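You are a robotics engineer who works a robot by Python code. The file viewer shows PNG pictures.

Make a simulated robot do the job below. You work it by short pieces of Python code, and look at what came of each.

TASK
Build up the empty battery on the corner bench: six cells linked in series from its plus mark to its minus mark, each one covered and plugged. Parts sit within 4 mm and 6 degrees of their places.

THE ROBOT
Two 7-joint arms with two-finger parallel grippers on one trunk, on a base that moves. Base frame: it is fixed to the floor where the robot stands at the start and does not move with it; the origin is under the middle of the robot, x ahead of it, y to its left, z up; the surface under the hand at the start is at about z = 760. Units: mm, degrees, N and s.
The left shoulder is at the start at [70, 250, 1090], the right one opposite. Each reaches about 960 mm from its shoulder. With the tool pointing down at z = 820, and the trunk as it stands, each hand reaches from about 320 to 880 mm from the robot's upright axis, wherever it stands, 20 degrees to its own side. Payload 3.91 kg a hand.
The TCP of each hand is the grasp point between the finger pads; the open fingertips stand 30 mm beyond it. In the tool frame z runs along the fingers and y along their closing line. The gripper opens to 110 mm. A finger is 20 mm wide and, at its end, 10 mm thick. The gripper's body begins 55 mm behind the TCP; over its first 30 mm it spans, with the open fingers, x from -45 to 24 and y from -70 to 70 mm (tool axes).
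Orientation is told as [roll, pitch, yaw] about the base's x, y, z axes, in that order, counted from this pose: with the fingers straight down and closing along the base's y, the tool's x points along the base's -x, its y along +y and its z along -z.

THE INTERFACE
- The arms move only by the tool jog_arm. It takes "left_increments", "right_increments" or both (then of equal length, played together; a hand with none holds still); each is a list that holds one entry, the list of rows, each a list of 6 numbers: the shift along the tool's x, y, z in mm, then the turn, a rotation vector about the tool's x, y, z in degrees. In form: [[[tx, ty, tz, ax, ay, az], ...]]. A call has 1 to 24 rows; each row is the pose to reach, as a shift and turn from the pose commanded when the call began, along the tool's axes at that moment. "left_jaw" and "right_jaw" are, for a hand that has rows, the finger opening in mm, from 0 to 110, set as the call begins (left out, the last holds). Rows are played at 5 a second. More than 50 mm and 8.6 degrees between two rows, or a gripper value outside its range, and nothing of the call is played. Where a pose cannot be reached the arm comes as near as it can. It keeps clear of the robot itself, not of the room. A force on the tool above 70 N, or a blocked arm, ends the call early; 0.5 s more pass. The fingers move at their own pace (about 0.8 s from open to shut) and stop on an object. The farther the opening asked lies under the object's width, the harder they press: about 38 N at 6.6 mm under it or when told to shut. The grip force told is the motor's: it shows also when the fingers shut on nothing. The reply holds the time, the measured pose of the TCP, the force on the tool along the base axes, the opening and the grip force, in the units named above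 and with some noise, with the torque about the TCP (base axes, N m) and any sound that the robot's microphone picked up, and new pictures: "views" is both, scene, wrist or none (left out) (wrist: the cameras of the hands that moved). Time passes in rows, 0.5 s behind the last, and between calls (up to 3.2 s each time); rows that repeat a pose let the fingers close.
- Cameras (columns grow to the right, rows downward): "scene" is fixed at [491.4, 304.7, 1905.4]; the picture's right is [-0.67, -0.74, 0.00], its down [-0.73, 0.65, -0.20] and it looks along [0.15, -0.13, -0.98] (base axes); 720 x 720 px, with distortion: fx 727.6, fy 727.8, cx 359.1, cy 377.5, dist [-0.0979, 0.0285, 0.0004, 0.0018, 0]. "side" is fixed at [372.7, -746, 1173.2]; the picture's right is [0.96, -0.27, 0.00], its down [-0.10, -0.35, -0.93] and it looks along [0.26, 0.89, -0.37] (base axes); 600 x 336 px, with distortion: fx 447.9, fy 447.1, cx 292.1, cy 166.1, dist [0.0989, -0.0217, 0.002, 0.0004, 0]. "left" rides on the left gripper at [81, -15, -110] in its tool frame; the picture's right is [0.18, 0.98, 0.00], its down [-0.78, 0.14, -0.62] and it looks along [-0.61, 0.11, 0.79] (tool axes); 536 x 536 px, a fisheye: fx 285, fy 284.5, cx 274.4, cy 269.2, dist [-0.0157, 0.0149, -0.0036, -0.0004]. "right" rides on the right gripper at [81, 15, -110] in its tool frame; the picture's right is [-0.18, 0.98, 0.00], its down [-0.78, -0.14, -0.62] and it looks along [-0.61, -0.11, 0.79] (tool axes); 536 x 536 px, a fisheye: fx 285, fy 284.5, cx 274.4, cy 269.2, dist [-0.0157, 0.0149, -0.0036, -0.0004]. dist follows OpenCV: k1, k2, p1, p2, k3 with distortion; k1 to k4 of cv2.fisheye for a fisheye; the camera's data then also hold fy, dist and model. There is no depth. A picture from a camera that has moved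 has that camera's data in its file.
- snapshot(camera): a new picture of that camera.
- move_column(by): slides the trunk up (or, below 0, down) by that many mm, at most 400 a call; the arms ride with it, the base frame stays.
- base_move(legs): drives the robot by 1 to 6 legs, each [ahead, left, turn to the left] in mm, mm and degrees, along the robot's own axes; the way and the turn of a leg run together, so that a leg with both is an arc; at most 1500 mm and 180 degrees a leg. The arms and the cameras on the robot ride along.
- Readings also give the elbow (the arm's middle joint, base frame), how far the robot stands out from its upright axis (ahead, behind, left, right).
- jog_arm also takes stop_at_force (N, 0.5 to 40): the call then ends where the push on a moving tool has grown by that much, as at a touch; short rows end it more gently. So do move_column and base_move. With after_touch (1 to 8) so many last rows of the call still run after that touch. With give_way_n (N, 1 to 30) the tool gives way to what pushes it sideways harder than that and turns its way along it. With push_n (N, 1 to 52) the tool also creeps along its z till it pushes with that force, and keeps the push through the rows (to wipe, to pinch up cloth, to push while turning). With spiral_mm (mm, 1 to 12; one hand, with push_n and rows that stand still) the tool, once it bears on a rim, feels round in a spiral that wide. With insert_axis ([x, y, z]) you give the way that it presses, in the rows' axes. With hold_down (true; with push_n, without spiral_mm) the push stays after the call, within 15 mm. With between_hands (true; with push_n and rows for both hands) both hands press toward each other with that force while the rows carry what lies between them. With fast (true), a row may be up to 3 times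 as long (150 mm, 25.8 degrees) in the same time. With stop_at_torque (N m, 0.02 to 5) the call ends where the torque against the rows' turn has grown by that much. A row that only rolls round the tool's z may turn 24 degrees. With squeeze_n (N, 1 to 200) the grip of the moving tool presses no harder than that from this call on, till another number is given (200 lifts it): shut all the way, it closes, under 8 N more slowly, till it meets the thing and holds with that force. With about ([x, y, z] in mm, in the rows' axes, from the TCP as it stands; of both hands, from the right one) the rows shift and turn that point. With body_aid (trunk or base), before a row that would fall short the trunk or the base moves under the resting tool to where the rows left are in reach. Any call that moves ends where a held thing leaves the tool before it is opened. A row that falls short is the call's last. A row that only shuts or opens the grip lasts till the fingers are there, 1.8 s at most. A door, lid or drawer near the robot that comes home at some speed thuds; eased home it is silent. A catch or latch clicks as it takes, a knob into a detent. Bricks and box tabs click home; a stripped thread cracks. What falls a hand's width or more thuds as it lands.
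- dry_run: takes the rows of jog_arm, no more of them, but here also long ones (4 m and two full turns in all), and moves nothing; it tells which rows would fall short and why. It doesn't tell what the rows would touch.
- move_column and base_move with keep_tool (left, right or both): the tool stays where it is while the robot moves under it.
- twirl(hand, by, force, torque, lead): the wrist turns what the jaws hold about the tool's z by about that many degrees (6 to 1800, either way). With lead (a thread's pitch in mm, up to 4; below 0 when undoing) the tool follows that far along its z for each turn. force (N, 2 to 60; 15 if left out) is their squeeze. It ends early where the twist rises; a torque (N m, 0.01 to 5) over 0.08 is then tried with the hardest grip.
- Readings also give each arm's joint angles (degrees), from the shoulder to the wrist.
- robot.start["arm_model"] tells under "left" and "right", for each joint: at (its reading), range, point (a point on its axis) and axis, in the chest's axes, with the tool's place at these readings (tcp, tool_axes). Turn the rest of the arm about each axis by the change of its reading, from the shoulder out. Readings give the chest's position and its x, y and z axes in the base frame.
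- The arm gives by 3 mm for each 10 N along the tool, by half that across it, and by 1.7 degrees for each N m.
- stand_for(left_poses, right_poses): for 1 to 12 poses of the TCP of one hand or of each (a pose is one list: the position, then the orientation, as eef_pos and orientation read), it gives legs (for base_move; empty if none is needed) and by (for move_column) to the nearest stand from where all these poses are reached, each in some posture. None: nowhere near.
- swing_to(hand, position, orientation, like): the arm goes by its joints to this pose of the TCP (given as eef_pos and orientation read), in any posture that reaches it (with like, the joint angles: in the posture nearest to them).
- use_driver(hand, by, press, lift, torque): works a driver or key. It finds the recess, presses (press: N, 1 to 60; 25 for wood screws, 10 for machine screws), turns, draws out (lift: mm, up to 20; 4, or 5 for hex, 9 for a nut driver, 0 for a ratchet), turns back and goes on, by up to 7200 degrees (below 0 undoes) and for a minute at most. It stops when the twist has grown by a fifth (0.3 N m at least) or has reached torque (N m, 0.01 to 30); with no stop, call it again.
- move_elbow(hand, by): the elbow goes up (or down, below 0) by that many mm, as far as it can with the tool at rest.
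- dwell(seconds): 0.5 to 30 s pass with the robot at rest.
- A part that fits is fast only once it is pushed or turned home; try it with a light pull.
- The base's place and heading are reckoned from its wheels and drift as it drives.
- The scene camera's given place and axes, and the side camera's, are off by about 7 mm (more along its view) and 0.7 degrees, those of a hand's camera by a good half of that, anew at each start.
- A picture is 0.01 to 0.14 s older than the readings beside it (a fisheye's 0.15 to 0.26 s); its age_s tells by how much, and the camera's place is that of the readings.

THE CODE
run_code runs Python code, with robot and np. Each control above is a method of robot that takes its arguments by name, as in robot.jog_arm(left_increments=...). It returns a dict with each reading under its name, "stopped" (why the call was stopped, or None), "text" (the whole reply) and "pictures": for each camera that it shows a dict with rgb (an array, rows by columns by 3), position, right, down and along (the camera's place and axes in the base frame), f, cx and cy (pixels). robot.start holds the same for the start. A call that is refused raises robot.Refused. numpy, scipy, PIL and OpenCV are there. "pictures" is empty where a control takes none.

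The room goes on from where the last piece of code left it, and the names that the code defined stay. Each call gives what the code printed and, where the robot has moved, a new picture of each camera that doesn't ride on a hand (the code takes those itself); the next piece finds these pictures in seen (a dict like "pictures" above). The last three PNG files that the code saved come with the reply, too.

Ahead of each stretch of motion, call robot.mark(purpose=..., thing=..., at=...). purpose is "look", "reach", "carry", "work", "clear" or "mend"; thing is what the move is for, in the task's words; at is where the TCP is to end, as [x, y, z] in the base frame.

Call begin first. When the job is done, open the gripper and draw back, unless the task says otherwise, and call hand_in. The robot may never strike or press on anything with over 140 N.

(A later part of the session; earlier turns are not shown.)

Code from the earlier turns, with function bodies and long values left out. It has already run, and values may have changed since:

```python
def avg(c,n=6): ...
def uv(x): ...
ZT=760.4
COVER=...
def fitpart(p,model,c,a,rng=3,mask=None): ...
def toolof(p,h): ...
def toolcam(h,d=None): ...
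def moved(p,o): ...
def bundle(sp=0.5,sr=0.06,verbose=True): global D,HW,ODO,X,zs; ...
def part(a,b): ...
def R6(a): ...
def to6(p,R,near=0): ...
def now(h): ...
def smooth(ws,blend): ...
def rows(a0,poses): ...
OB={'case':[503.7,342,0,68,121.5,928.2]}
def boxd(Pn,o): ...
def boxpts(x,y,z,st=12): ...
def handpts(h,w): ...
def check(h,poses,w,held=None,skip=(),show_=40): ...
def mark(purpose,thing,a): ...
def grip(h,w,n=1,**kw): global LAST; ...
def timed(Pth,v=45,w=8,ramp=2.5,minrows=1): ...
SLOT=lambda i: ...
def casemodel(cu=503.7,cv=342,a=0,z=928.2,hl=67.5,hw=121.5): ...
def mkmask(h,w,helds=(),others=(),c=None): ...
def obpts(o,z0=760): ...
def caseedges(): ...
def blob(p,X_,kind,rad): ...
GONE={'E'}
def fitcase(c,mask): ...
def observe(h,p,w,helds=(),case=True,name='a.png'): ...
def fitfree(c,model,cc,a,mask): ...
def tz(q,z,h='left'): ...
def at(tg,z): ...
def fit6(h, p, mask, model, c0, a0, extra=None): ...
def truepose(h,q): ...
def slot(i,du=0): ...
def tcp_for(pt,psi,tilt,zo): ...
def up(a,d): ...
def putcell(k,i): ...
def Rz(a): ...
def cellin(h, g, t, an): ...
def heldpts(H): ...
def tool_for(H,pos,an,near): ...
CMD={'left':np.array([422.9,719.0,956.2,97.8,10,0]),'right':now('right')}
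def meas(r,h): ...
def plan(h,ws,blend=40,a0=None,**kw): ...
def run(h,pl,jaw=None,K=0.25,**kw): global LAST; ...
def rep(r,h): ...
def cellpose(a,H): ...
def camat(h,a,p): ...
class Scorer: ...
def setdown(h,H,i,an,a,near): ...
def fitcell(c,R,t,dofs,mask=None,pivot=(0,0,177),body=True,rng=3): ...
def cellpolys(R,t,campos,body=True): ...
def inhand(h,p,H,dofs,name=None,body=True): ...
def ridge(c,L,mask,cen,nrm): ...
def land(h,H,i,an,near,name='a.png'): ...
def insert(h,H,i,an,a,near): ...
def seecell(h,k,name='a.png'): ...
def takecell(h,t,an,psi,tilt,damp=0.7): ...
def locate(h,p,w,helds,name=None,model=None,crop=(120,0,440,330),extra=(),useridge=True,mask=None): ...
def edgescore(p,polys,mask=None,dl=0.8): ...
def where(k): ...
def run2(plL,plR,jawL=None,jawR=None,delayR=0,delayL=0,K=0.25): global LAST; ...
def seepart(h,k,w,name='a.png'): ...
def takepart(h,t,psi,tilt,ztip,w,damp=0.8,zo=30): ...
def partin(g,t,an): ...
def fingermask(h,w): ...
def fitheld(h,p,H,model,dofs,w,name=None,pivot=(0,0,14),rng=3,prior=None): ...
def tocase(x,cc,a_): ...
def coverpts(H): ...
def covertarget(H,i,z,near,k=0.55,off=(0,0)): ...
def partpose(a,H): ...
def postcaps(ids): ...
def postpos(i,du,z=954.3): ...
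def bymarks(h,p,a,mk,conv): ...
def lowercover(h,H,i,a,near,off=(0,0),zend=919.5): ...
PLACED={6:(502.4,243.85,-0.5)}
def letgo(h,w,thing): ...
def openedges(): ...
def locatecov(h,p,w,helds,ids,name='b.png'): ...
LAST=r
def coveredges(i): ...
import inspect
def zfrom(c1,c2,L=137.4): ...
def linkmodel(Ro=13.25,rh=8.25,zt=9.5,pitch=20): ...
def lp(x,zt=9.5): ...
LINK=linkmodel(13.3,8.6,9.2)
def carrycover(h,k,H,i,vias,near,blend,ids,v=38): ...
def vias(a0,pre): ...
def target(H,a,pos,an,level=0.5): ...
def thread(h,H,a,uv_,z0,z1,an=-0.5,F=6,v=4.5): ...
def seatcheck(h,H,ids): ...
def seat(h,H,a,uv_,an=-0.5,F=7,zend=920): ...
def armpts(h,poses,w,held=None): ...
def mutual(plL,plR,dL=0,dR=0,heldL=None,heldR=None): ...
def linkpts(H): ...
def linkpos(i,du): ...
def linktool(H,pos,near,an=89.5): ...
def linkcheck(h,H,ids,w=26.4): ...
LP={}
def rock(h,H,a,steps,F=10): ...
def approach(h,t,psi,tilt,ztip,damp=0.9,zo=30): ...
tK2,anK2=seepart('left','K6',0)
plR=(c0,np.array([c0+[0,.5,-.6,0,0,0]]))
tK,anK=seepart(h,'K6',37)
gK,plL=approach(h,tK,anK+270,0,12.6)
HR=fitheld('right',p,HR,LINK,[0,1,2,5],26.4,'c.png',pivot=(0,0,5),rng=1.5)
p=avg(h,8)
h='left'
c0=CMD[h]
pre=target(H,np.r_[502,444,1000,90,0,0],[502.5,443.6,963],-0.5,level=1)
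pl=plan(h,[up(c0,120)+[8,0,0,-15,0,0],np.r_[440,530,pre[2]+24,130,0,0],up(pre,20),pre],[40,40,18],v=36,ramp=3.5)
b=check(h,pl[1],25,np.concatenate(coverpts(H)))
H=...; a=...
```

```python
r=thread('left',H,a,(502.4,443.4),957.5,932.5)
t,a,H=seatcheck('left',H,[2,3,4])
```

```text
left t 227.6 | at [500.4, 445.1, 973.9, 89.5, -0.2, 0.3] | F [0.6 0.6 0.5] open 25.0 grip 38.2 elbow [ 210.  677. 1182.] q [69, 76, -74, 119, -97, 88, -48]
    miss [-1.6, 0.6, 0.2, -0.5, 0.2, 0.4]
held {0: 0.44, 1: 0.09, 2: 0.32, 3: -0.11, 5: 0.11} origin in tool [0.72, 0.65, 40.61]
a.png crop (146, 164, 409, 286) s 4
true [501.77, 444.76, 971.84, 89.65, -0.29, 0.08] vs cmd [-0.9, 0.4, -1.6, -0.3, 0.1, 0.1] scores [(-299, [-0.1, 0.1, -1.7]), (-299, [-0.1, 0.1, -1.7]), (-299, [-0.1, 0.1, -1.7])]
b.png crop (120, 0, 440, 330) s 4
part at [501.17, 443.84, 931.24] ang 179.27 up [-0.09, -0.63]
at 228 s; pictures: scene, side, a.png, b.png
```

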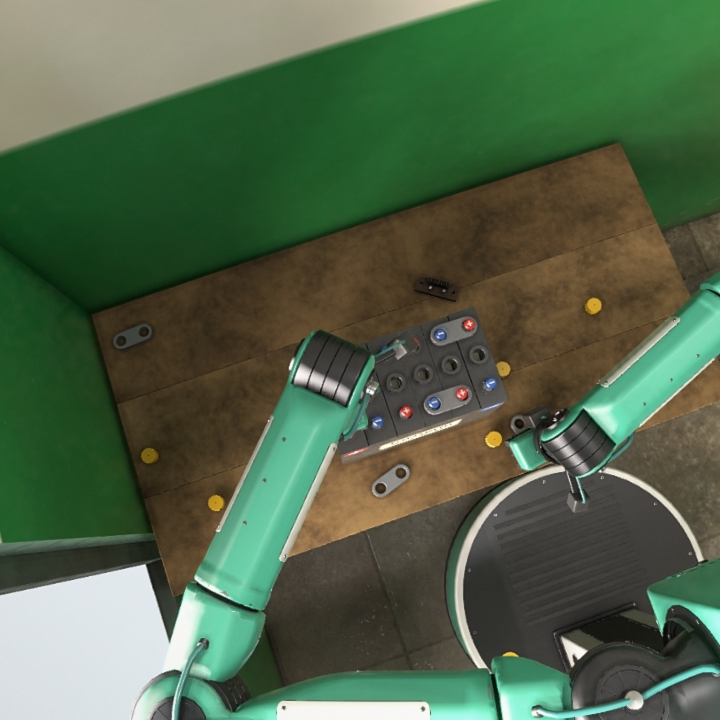

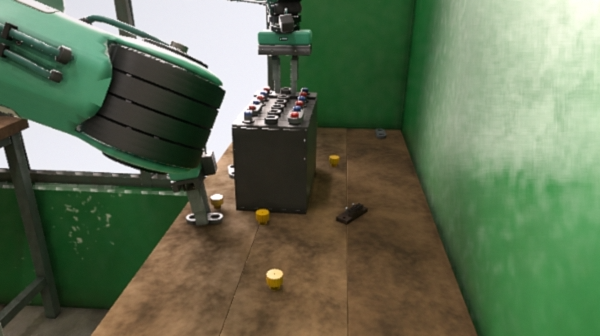

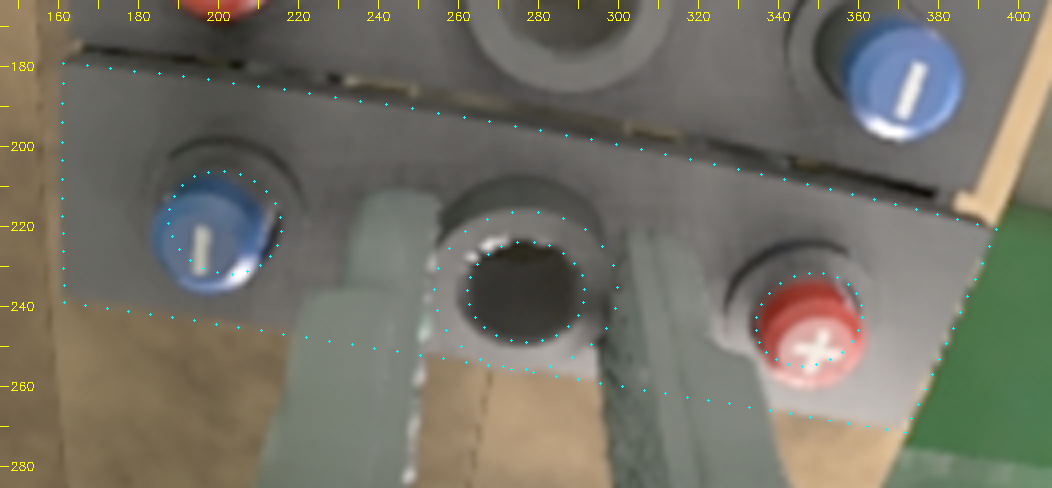

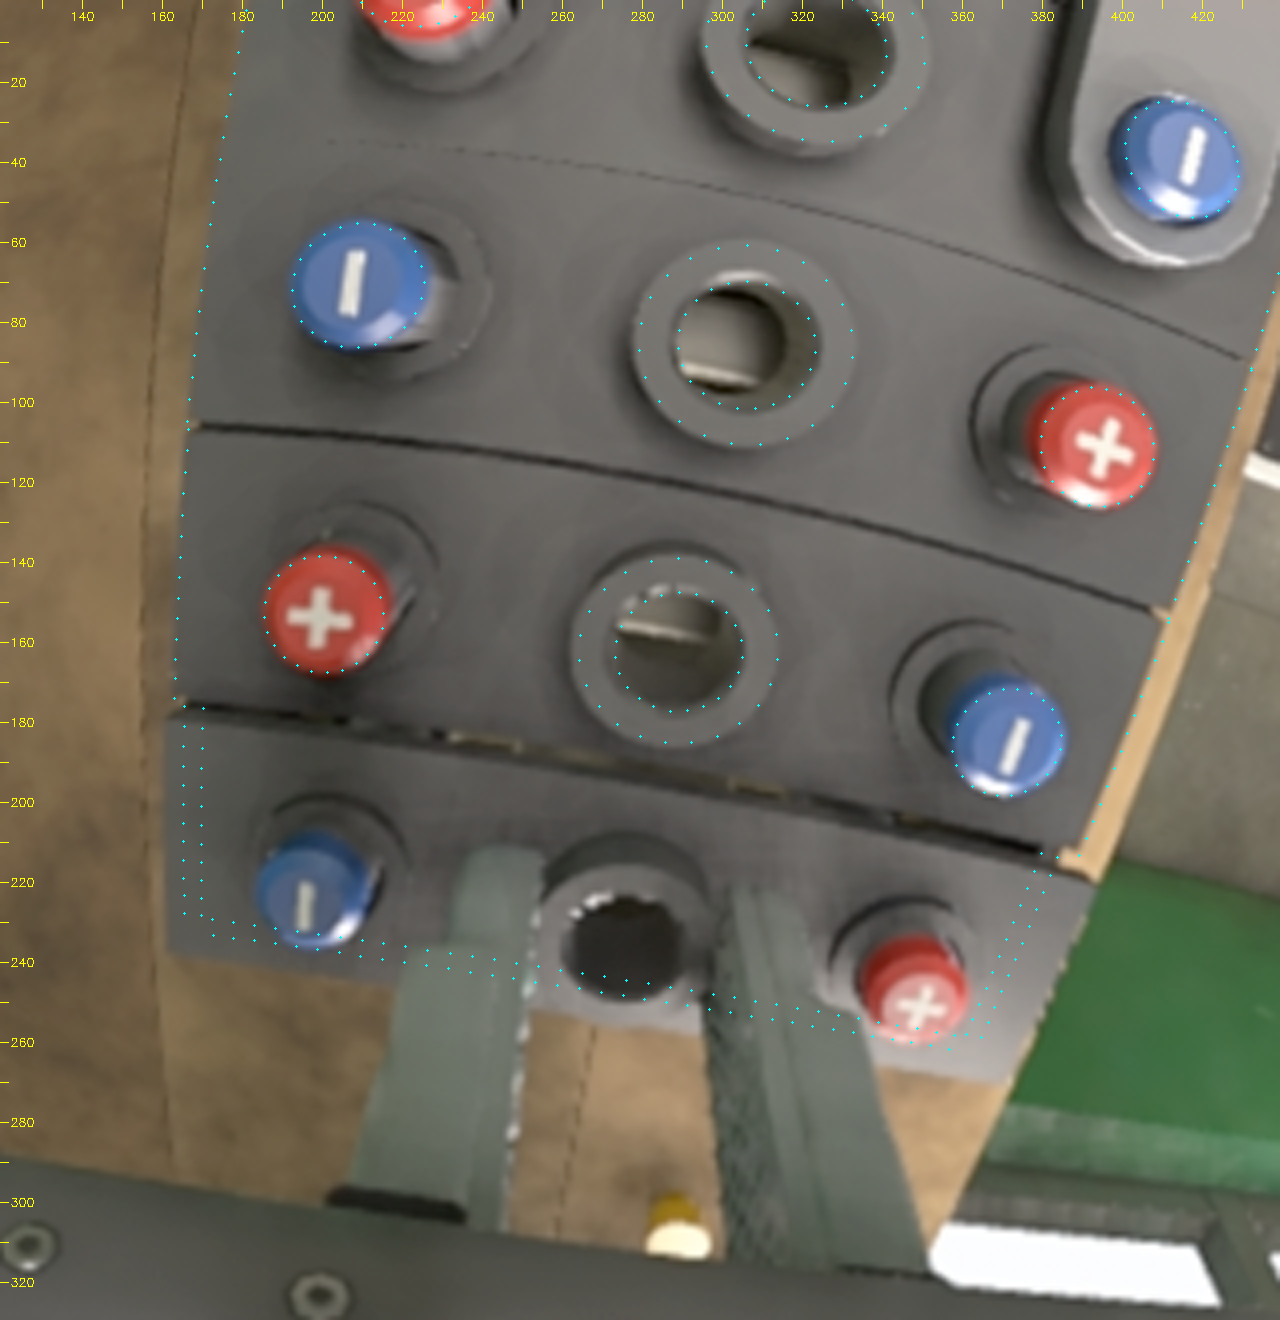

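```python
r=rock('left',H,a,[(0.7,-0.3,-1.2,2.8),(0.9,-0.6,-3.2,5),(0.9,-1.5,-3.3,5),(0.9,-2.2,-3.4,5),(0.9,-1.8,-4.8,3.4),(0.9,-1.2,-6.4,1.4),(0.9,-0.6,-8.2,-0.6),(0.9,-0.5,-9.8,-0.6)])
t,a,H=seatcheck('left',H,[2,3,4])
```

```text
left t 229.4 | at [501.7, 444.7, 966.5, 89.7, -0.6, 0.3] | F [ 0.1 -0.4  7.5] open 25.0 grip 38.2 elbow [ 213.  678. 1178.] q [68, 76, -74, 118, -98, 86, -48]
    miss [-0.5, -0.4, 4.5, 0.1, 0.2, 0.3]
held {0: -0.55, 1: -0.41, 2: -0.57, 3: 0.47, 5: -0.09} origin in tool [0.43, 0.1, 41.17]
a.png crop (145, 164, 408, 286) s 4
true [502.71, 444.53, 964.98, 89.8, -0.79, 0.17] vs cmd [0.0, -0.0, 0.4, 0.1, 0.1, 0.1] scores [(-281, [0.3, 0.2, -0.6]), (-281, [0.3, 0.2, -0.6]), (-281, [0.3, 0.2, -0.6])]
b.png crop (120, 0, 440, 330) s 4
part at [502.74, 443.53, 923.82] ang 179.33 up [-0.18, 0.34]
at 229 s; pictures: scene, side, a.png, b.png
```

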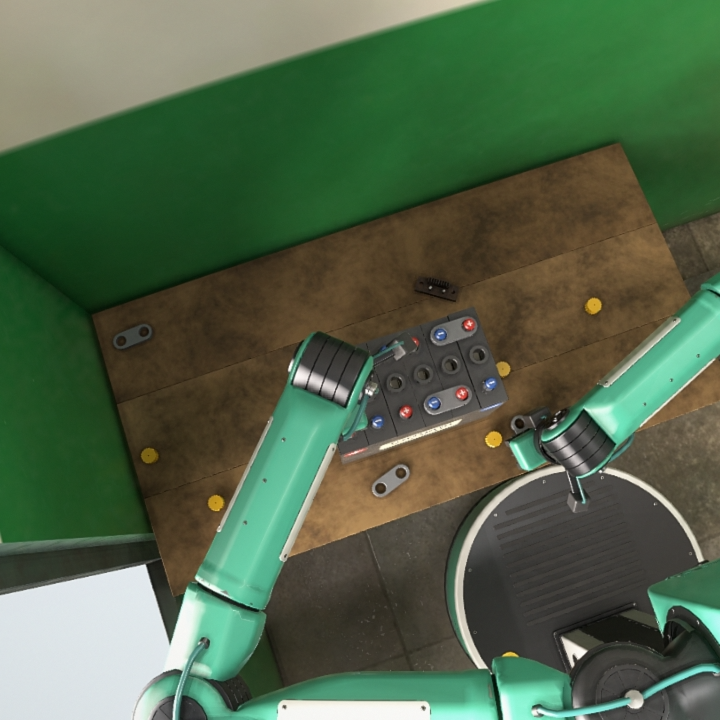

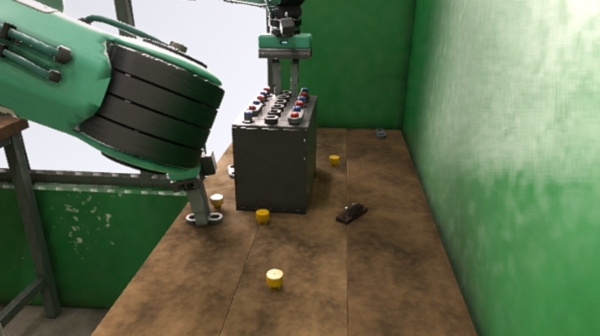

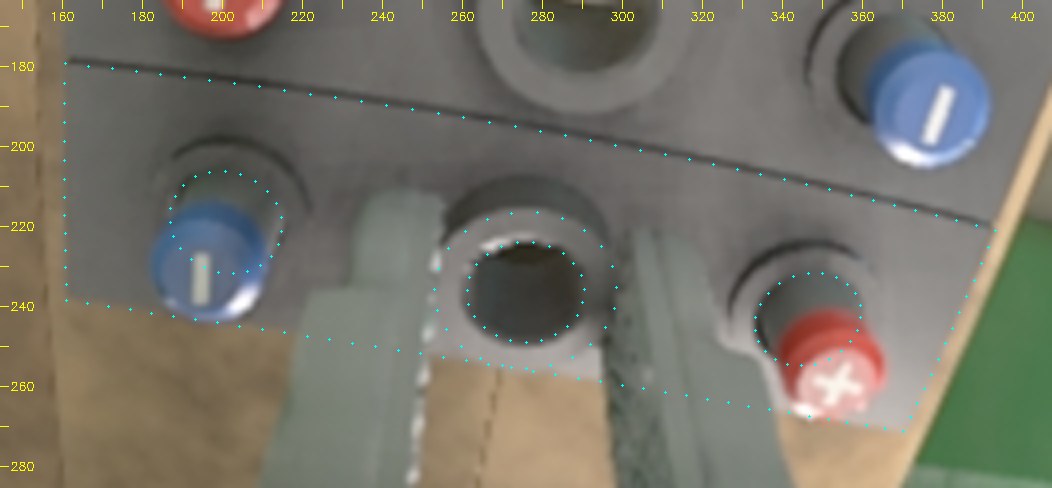

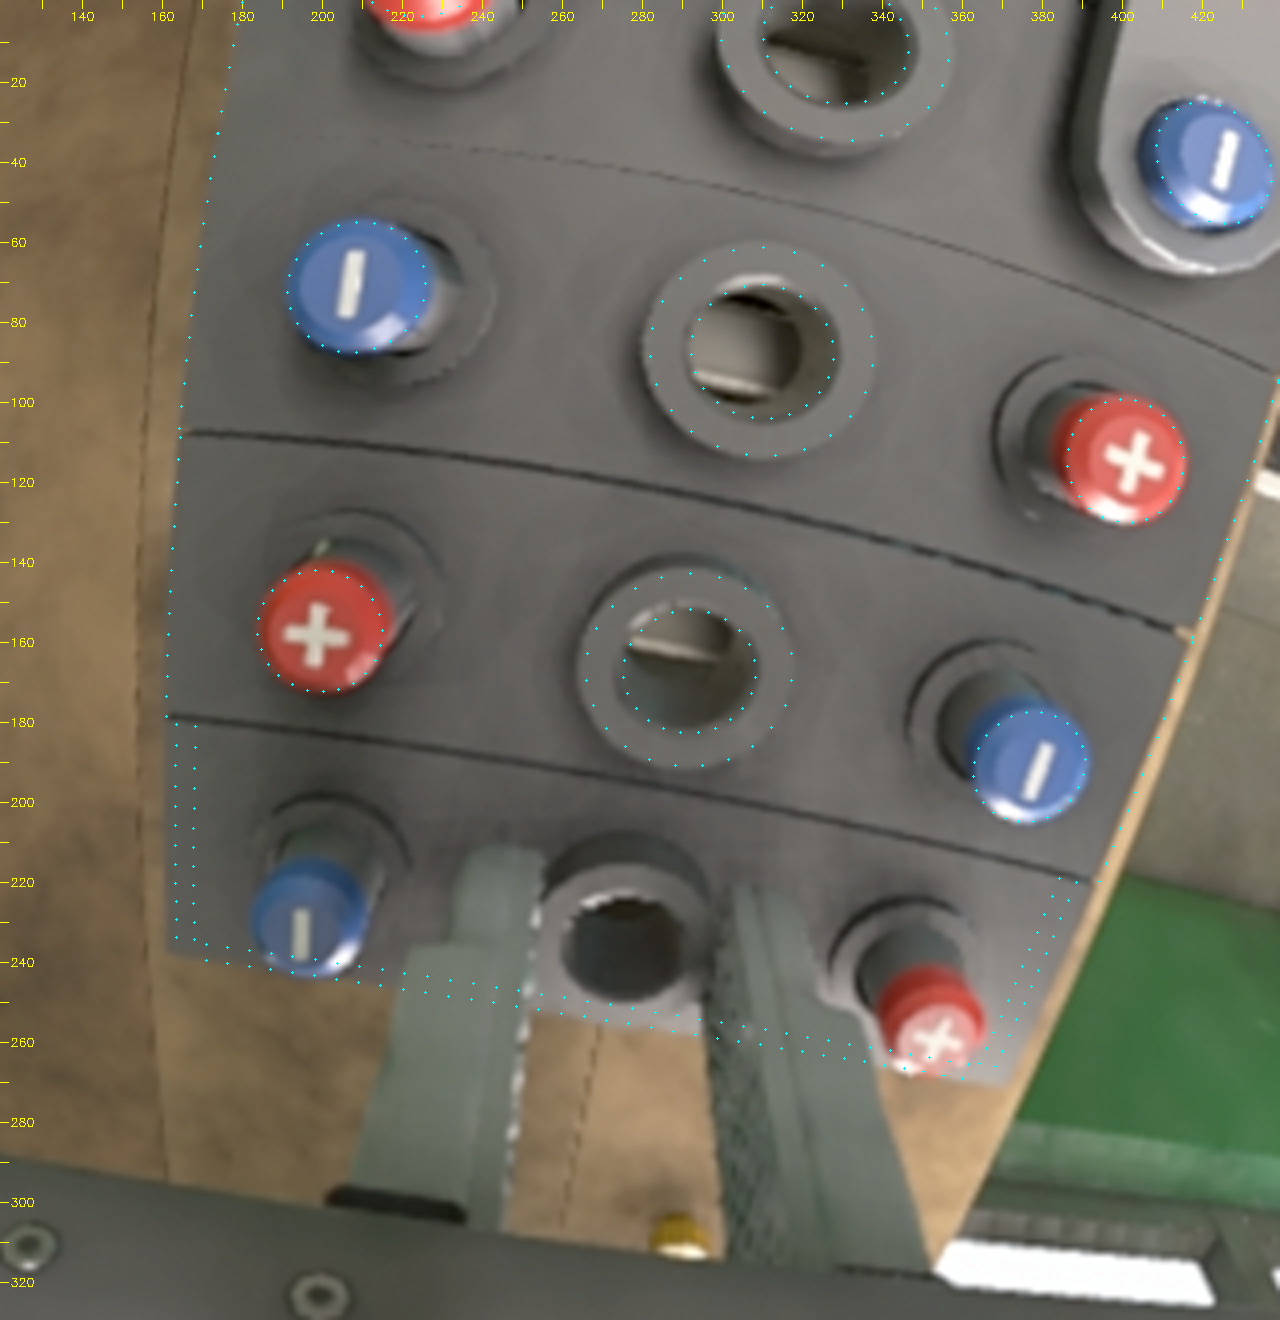

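```python
PLACED[1]=(502.7,443.4,-0.6); OB['case'][5]=932.5
h='left'; m,an=LP['L3']; gL3=tcp_for([m[0],m[1],ZT+5.5],an+90,14,30); print(gL3)
pl=plan(h,[up(a,45),np.r_[425,415,1010,45,9,0],up(gL3,150)+[0,0,0,5,0,0],up(gL3,35)],[25,40,50],a0=a)
plL=(up(a,-2.2),np.r_[a[None],pl[1]]); b=check(h,plL[1][2:],37,skip=('Dp',)); check(h,np.array([up(gL3,35),gL3]),77)
d=mutual(plL,(CMD['right'],CMD['right'][None]))
if d>40 and min(b.values())>6:
    CMD[h]=up(a,-2.2); mark('reach','link',gL3); r=run(h,plL,37)
    tL3,anL3=seepart(h,'L3',37)
```

```text
[378.7 400.3 795.   18.2  14.    0. ]
left 14 rows; ik err 0.0 q end [  51.   79.  -92.  136. -141.   68.  -92.] j6 max 93 j7 -92..-49 elbow [ 173.  686. 1159.]
  near: {'fing/Fp': 12, 'fing/case': 13, 'elbow/left': 18, 'body/case': 18, 'fing/Ep': 26, 'body/Ep': 35, 'body/Fp': 36, 'body/lk45': 38, 'fing/table': 38}
left 2 rows; ik err 0.0 q end [  48.   77.  -94.  133. -145.   65.  -90.] j6 max 68 j7 -92..-90 elbow [ 183.  681. 1143.]
  near: {'fing/table': 3, 'body/case': 19, 'elbow/left': 25, 'fing/case': 26, 'body/Ep': 36, 'body/Fp': 38, 'body/lk45': 39}
between arms [178, 179, 183, 192, 179, 164, 152, 136, 124, 117, 112, 112, 108, 106, 103, 104, 104]
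left t 232.1 | at [389.9, 405.7, 959.9, 29.3, 12.3, 0.1] | F [-0.3  0.2 -0.2] open 36.9 grip 0.0 elbow [ 151.  693. 1195.] q [62, 85, -77, 144, -116, 83, -89]
    miss [11.0, 5.4, 130.1, 11.2, -1.7, 0.1]
L3 at [384.31, 400.95, 760.4] ang -71.98 free [385.44, 401.86, 756.22] map [386.2 402.2] now-cmd [8.4, 4.1, 97.4, 8.3, -1.3, 0.1]
a.png crop (235, 80, 328, 148) s 10
at 232 s; pictures: scene, side, a.png
```

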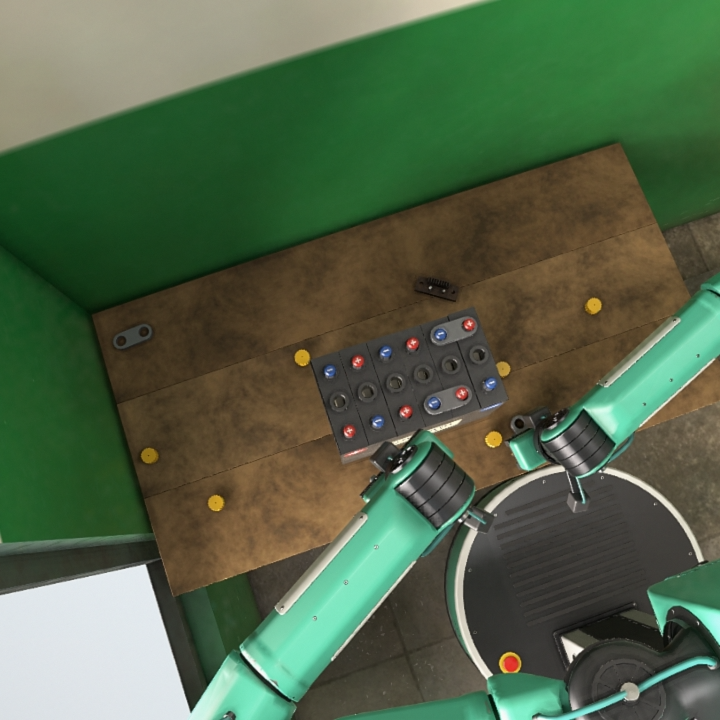

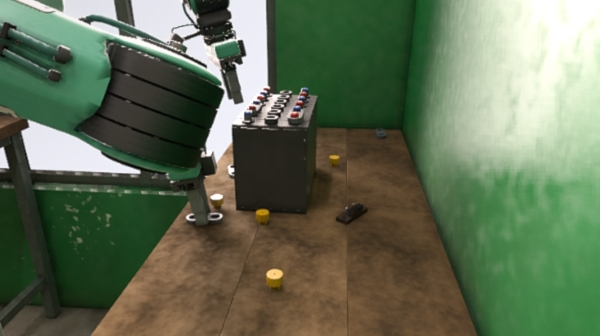

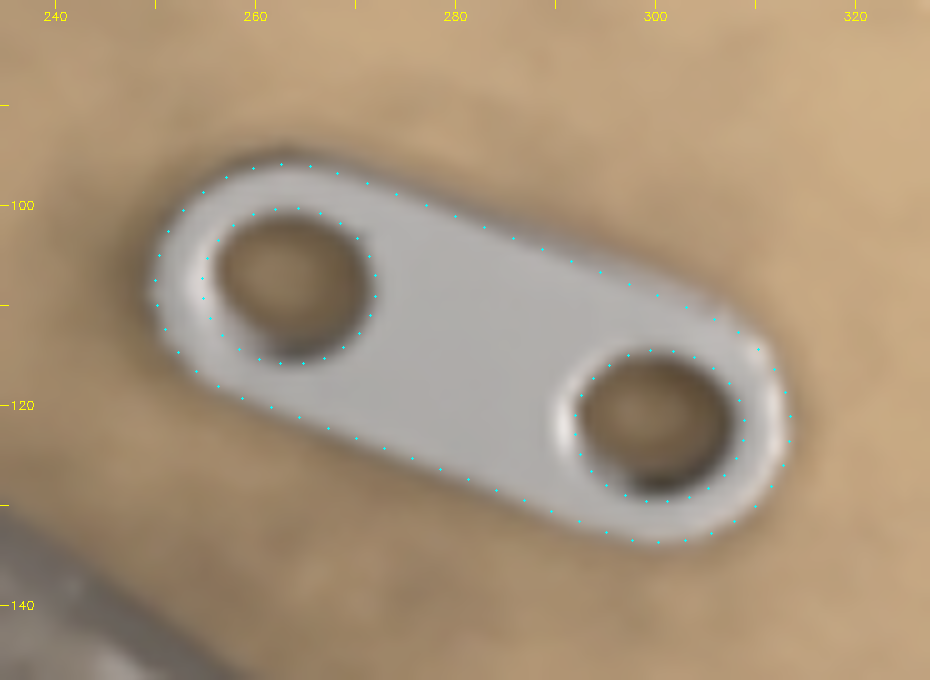

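```python
print(LAST['text']); print(LAST['stopped']); print(plL[1].round(0))
print(robot.start['arm_model']['left'])
```

```text
time: 232.1
left_eef_pos: [518.2, 218.4, 960.3]
left_orientation: [-0.1, -12.4, 6.1]
left_force: [-0.2, 0.3, -0.2]
left_torque: [-0.01, 0.05, -0.03]
left_opening: 36.9
left_gripper_force: 0.0
left_joint angles: [61.9, 84.7, -77.0, 144.1, -116.2, 83.3, -89.0]
left_elbow: [413.0, 576.5, 1195.3]
left hand out of reach, approached as far as the arm can: row 11 (row 11: joint 4 at its end (1 is at the shoulder); short by 10.0 mm and 2.0 degrees)
right_eef_pos: [415.3, 9.7, 793.9]
right_orientation: [-0.2, -9.5, -14.0]
right_force: [-0.5, 0.1, 0.4]
right_torque: [0.03, -0.01, 0.01]
right_opening: 26.5
right_gripper_force: 37.9
right_joint angles: [69.3, -2.2, -110.4, 104.3, -125.0, 80.0, -74.7]
right_elbow: [363.1, -344.9, 1073.5]
left joints allow a turn about the tool's z of: [80.0, -260.0]
trunk travel left (down, up): [-654.0, 286.0]
robot x, y, heading: [45.3, 33.7, -23.7]
stands out: [524.0, 290.0, 721.0, 310.0]
chest position: [48.0, 32.5, 1218.2]
chest axes: [[0.9156, -0.4021, -0.0028], [0.4021, 0.9156, -0.002], [0.0034, 0.0007, 1.0]]
None
[[ 503.  445.  965.   90.   -1.    0.]
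 [ 503.  445.  974.   90.   -1.    0.]
 [ 500.  443.  999.   88.   -0.    0.]
 [ 487.  439. 1009.   81.    1.    0.]
 [ 474.  434. 1010.   73.    3.    0.]
 [ 461.  429. 1010.   66.    5.    0.]
 [ 447.  423. 1009.   58.    6.    0.]
 [ 433.  418. 1004.   50.    8.    0.]
 [ 419.  413.  996.   42.   10.    0.]
 [ 403.  408.  980.   35.   11.    0.]
 [ 388.  403.  951.   27.   13.    0.]
 [ 379.  400.  907.   22.   14.    0.]
 [ 379.  400.  865.   20.   14.    0.]
 [ 379.  400.  839.   19.   14.    0.]
 [ 379.  400.  831.   18.   14.    0.]
 [ 379.  400.  830.   18.   14.    0.]]
{'at': [109.35, 57.24, -80.49, 90.55, -78.38, 115.27, -143.15], 'range': [[-66.0, 170.0], [-23.0, 147.0], [-147.0, 147.0], [2.0, 144.0], [-164.0, 164.0], [-115.0, 115.0], [-172.0, 172.0]], 'point': [[65.8, 173.5, 0.7], [65.8, 249.1, 0.8], [127.0, 350.0, 22.6], [284.3, 574.7, 82.2], [380.0, 527.3, 137.0], [561.5, 390.9, 245.5], [561.8, 390.9, 190.5]], 'axis': [[0.0, -1.0, -0.0008], [-0.335, -0.0008, 0.9422], [-0.5099, -0.8408, -0.182], [0.4613, -0.0887, -0.8828], [-0.7212, 0.5421, -0.4313], [0.5991, 0.8006, 0.0044], [-0.0065, -0.0006, 1.0]], 'slides': [False, False, False, False, False, False, False], 'tcp': [562.7, 391.0, 55.5], 'tool_axes': [[-1.0, -0.0006, -0.0065], [-0.0006, 1.0, 0.0006], [0.0065, 0.0006, -1.0]]}
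at 232 s; pictures: none, as the robot has not moved
```

```python
src=inspect.getsource(check).replace("'j6 max %.0f j7 %.0f..%.0f'%(qs[:,5].max(),","'j4 %.0f..%.0f j6 max %.0f j7 %.0f..%.0f'%(qs[:,3].min(),qs[:,3].max(),qs[:,5].max(),")
exec(src)
def dry(h,pl):
    r=robot.dry_run(**{h+'_increments':[rows(pl[0],pl[1])]}); print('dry:',r['text'][:600]); return r
h='left'; CMD[h]=meas(LAST,h); gL3=tcp_for([tL3[0]+.5,tL3[1]+.5,ZT+5.5],anL3+90,14,30)
pl=plan(h,[np.r_[385,403,915,23,12.5,0],up(gL3,75)+[0,0,0,1,0,0],up(gL3,35)],20,v=35); check(h,pl[1],77); r_=dry(h,pl)
```

```text
left 8 rows; ik err 0.0 q end [  48.   79.  -89.  137. -141.   68.  -92.] j4 137..144 j6 max 82 j7 -93..-90 elbow [ 171.  686. 1156.]
  near: {'fing/case': 9, 'elbow/left': 18, 'body/case': 18, 'fing/Ep': 25, 'body/Fp': 32, 'body/Ep': 32, 'fing/lk45': 34, 'fing/Fp': 35, 'body/lk45': 36, 'fing/table': 38}
dry: every row is in reach
at 232 s; pictures: scene, side
```

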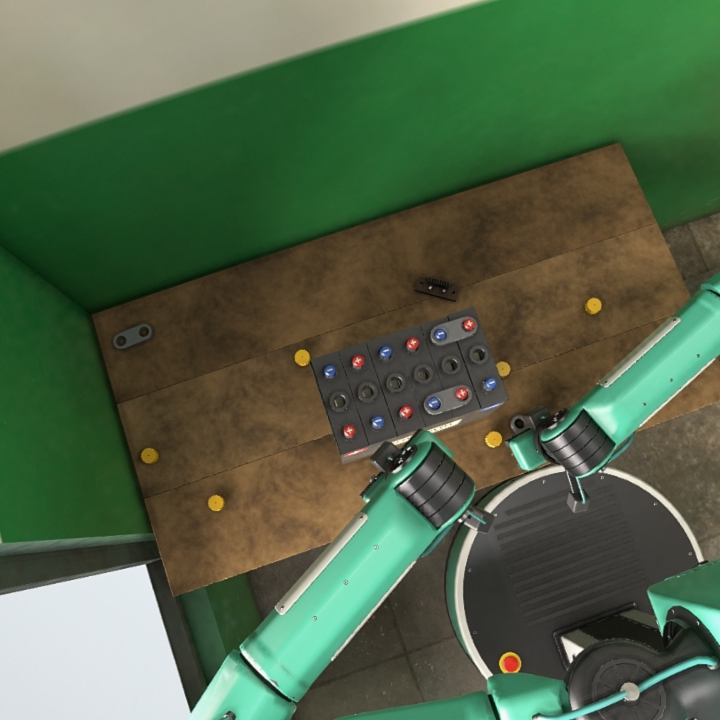

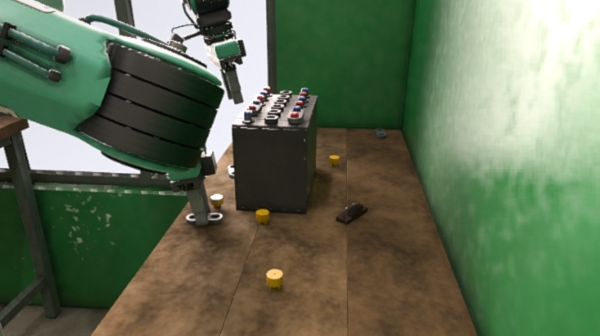

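```python
def rep(r,h):
    a=now(h); print(h,'t',r['time'],'| at',a.round(1).tolist(),'| F',uv(r[h+'_force']),'open',r[h+'_opening'],'grip',r[h+'_gripper_force'],'elbow',uv(r[h+'_elbow']).round(0),'q',np.round(r[h+'_joint angles']).astype(int).tolist())
    ex=[l for l in r['text'].split('\n') if (not l.startswith(('time','left_','right_','left joints','right joints','trunk travel','robot x','stands','chest'))) or l.startswith(h+'_mean')]
    if ex: print('   ',ex)
    return a
r=run(h,pl,77)
tL3,anL3=seepart(h,'L3',77)
gL3,pl=approach(h,tL3,anL3+90,14,6.0); print(gL3,pl[1][-1]); b=check(h,pl[1],77)
```

```text
left t 234.2 | at [380.2, 400.0, 829.3, 18.0, 14.3, -0.2] | F [-0.5  0.3  0.5] open 76.8 grip 0.1 elbow [ 175.  686. 1159.] q [50, 79, -92, 137, -142, 68, -92]
    miss [2.6, -0.0, -0.5, -0.0, 0.2, -0.2]
L3 at [384.16, 401.52, 760.4] ang -71.39 free [385.71, 402.71, 757.83] map [386.2 402.2] now-cmd [1.6, 0.8, -0.6, -0.0, 0.2, -0.1]
a.png crop (211, 157, 343, 229) s 9
[377.3 399.2 795.5  18.6  14.    0. ] [375.9 398.5 796.1  18.6  14.    0. ]
left 6 rows; ik err 0.0 q end [  48.   77.  -93.  133. -146.   66.  -89.] j4 133..136 j6 max 68 j7 -92..-89 elbow [ 183.  682. 1142.]
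  near: {'fing/table': 4, 'body/case': 19, 'elbow/left': 25, 'fing/case': 26, 'body/Ep': 36, 'body/Fp': 39, 'body/lk45': 39}
at 234 s; pictures: scene, side, a.png
```

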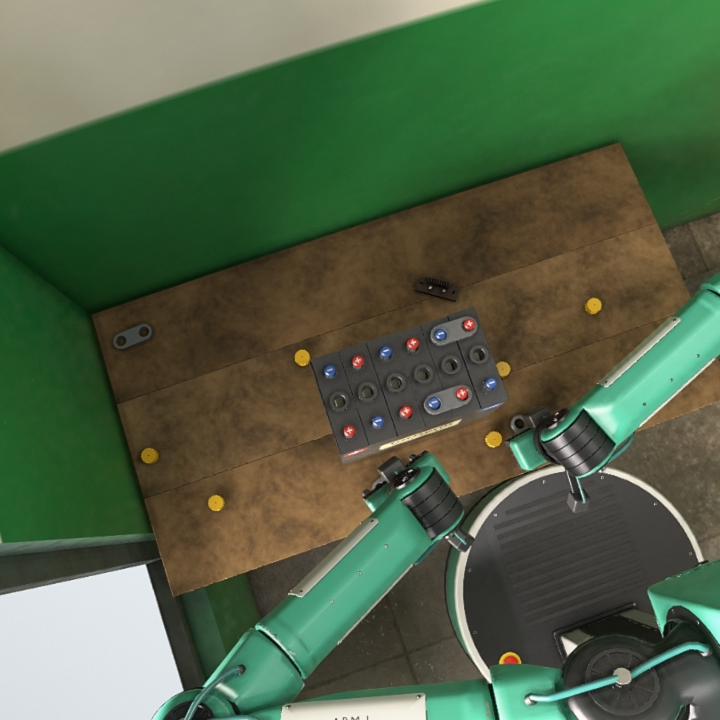

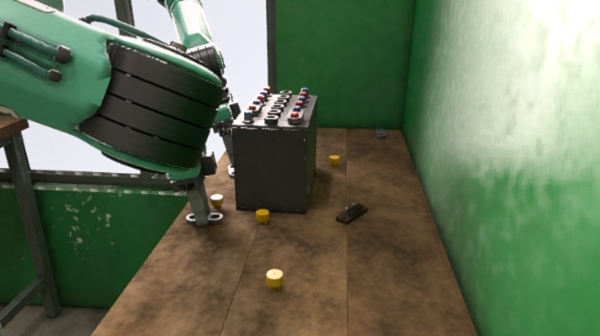

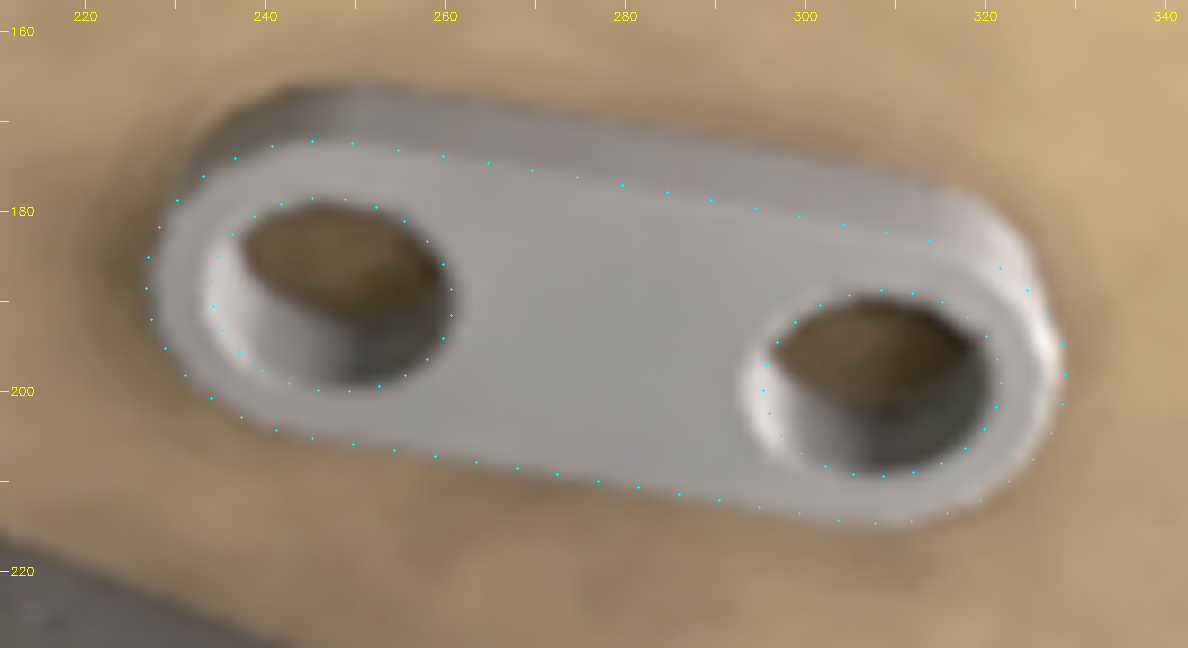

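```python
tL3=np.array([384.7,401.9,ZT]); gL3,pl=approach(h,tL3,anL3+90,14,5.2)
r=run(h,pl,77); r=grip(h,0,2)
HL=partin(meas(r,h),tL3,anL3); p=avg(h,10); HL=fitheld(h,p,HL,LINK,[0,1,2,3,5],66,'a.png',pivot=(0,0,5),rng=2.25,prior=[0,0,0.5,.5,0,0])
c0=CMD[h]; pre=target(HL,np.r_[546,424,1000,0,14,0],[*linkpos(1,43),962],89.5,level=1); print(pre)
pl=plan(h,[up(c0,60),np.r_[386,403,925,15,11,0],np.r_[404,406,985,10,9,0],np.r_[440,411,1018,5,10,0],up(pre,18),pre],[25,25,20,25,16],v=36,ramp=3.5); b=check(h,pl[1],66,linkpts(HL)[0]); r_=dry(h,pl)
```

```text
left t 235.5 | at [377.5, 400.4, 796.4, 18.5, 13.9, 0.1] | F [-0.  -0.4  0.4] open 76.8 grip 0.0 elbow [ 182.  679. 1143.] q [47, 77, -93, 133, -146, 65, -90]
    miss [1.9, 0.5, 0.4, -0.1, -0.1, 0.2]
left t 236.5 | at [377.9, 400.3, 795.4, 18.4, 13.7, 0.2] | F [ 0.1 -1.   0.7] open 65.9 grip 37.9 elbow [ 182.  679. 1143.] q [47, 77, -93, 133, -145, 65, -90]
    ['left_mean force: [0.18, -0.34, 0.23]']
held {0: 0.71, 1: -1.09, 2: 0.28, 3: -0.1, 5: 0.36} origin in tool [2.82, 0.03, 34.86]
a.png crop (201, 194, 348, 269) s 8
[540.2 423.2 996.5  -1.1  13.8   0.2]
left 15 rows; ik err 0.0 q end [  71.   74.  -74.  121. -106.   80. -134.] j4 121..142 j6 max 85 j7 -135..-90 elbow [ 223.  676. 1182.]
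  near: {'held/table': 5, 'held/Dp': 8, 'held/Fp': 8, 'fing/table': 8, 'fing/Dp': 11, 'fing/Fp': 12, 'fing/Ep': 14, 'held/case': 14, 'held/Ep': 16, 'fing/case': 16, 'elbow/left': 17, 'body/case': 18, 'body/Ep': 32, 'fing/lk45': 34, 'body/Fp': 34, 'body/lk45': 37}
dry: every row is in reach
at 237 s; pictures: scene, side, a.png
```

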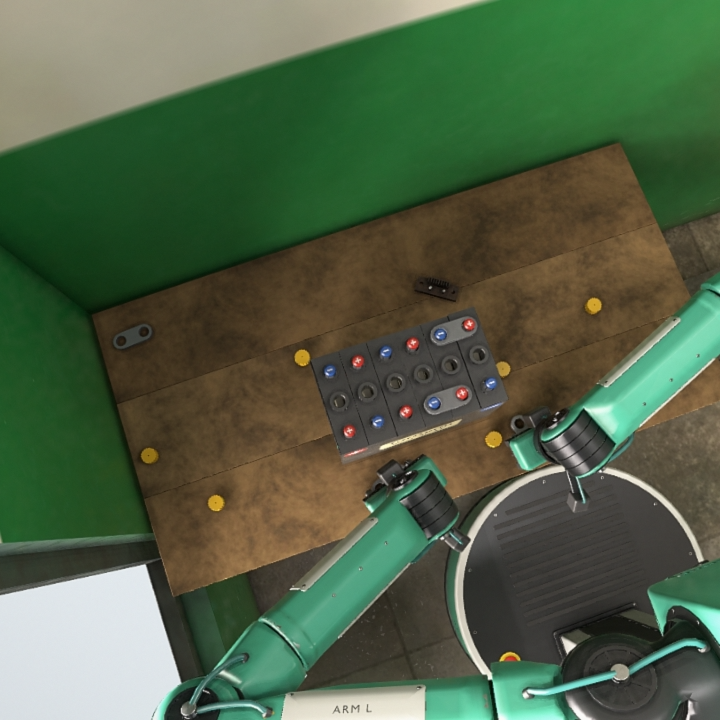

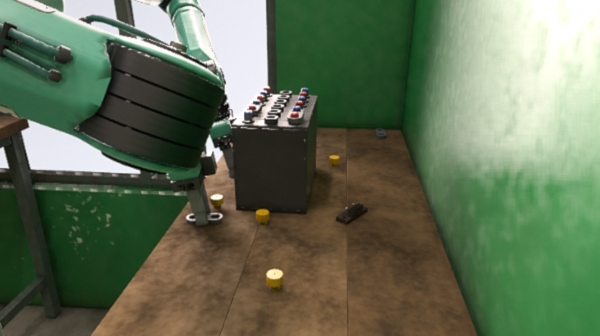

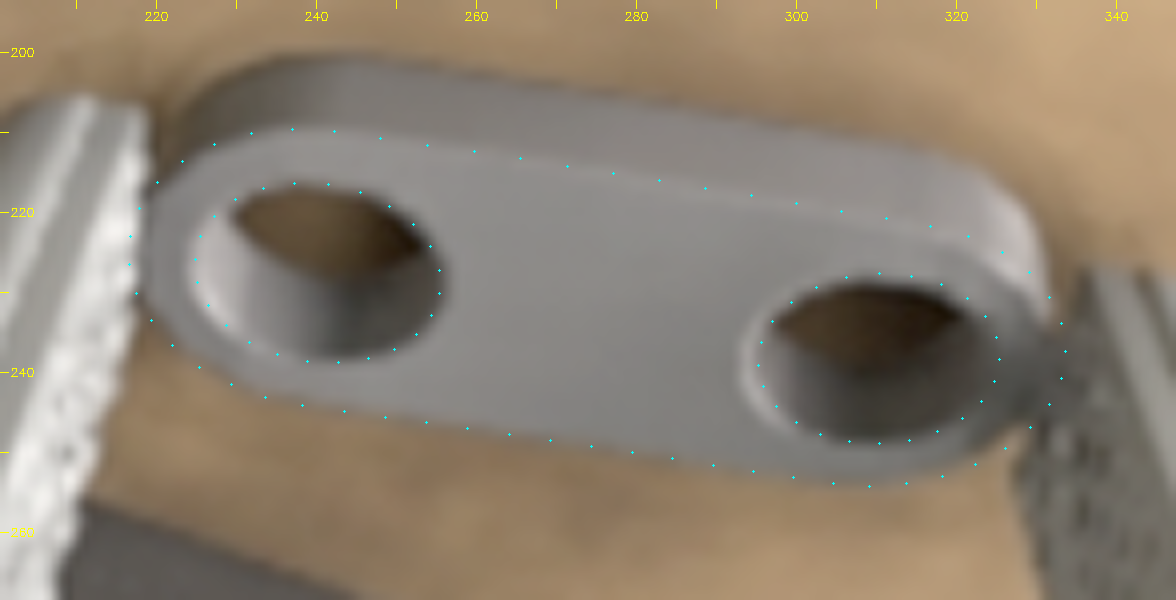

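```python
GONE.add('L3'); mark('carry','link',up(pre,-26)); r=run(h,pl)
if not r['stopped']: t,a,HL=linkcheck(h,HL,[1,2,3,4],66); print(linkpos(1,43))
```

```text
left t 239.7 | at [542.4, 422.1, 996.6, -1.4, 13.8, 0.5] | F [-0.4  0.1 -1.3] open 65.9 grip 37.6 elbow [ 222.  673. 1182.] q [68, 74, -72, 121, -106, 81, -135]
    miss [2.2, -1.1, -0.1, -0.3, 0.1, 0.3]
held {0: 0.37, 1: 0.8, 2: -0.33, 5: -0.9} origin in tool [2.11, -0.33, 35.37]
a.png crop (201, 194, 347, 269) s 8
true [543.3, 422.91, 995.17, -1.48, 13.83, 0.3] vs cmd [2.6, 0.0, -1.3, -0.3, -0.0, 0.1] scores [(-422, [1.8, 0.4, -1.3]), (-422, [1.8, 0.4, -1.3]), (-422, [1.8, 0.4, -1.3])]
b.png crop (120, 0, 440, 330) s 4
part at [549.68, 422.23, 960.33] ang -91.78 up [-0.01, 0.13]
[545.7 423. ]
at 240 s; pictures: scene, side, a.png, b.png
```

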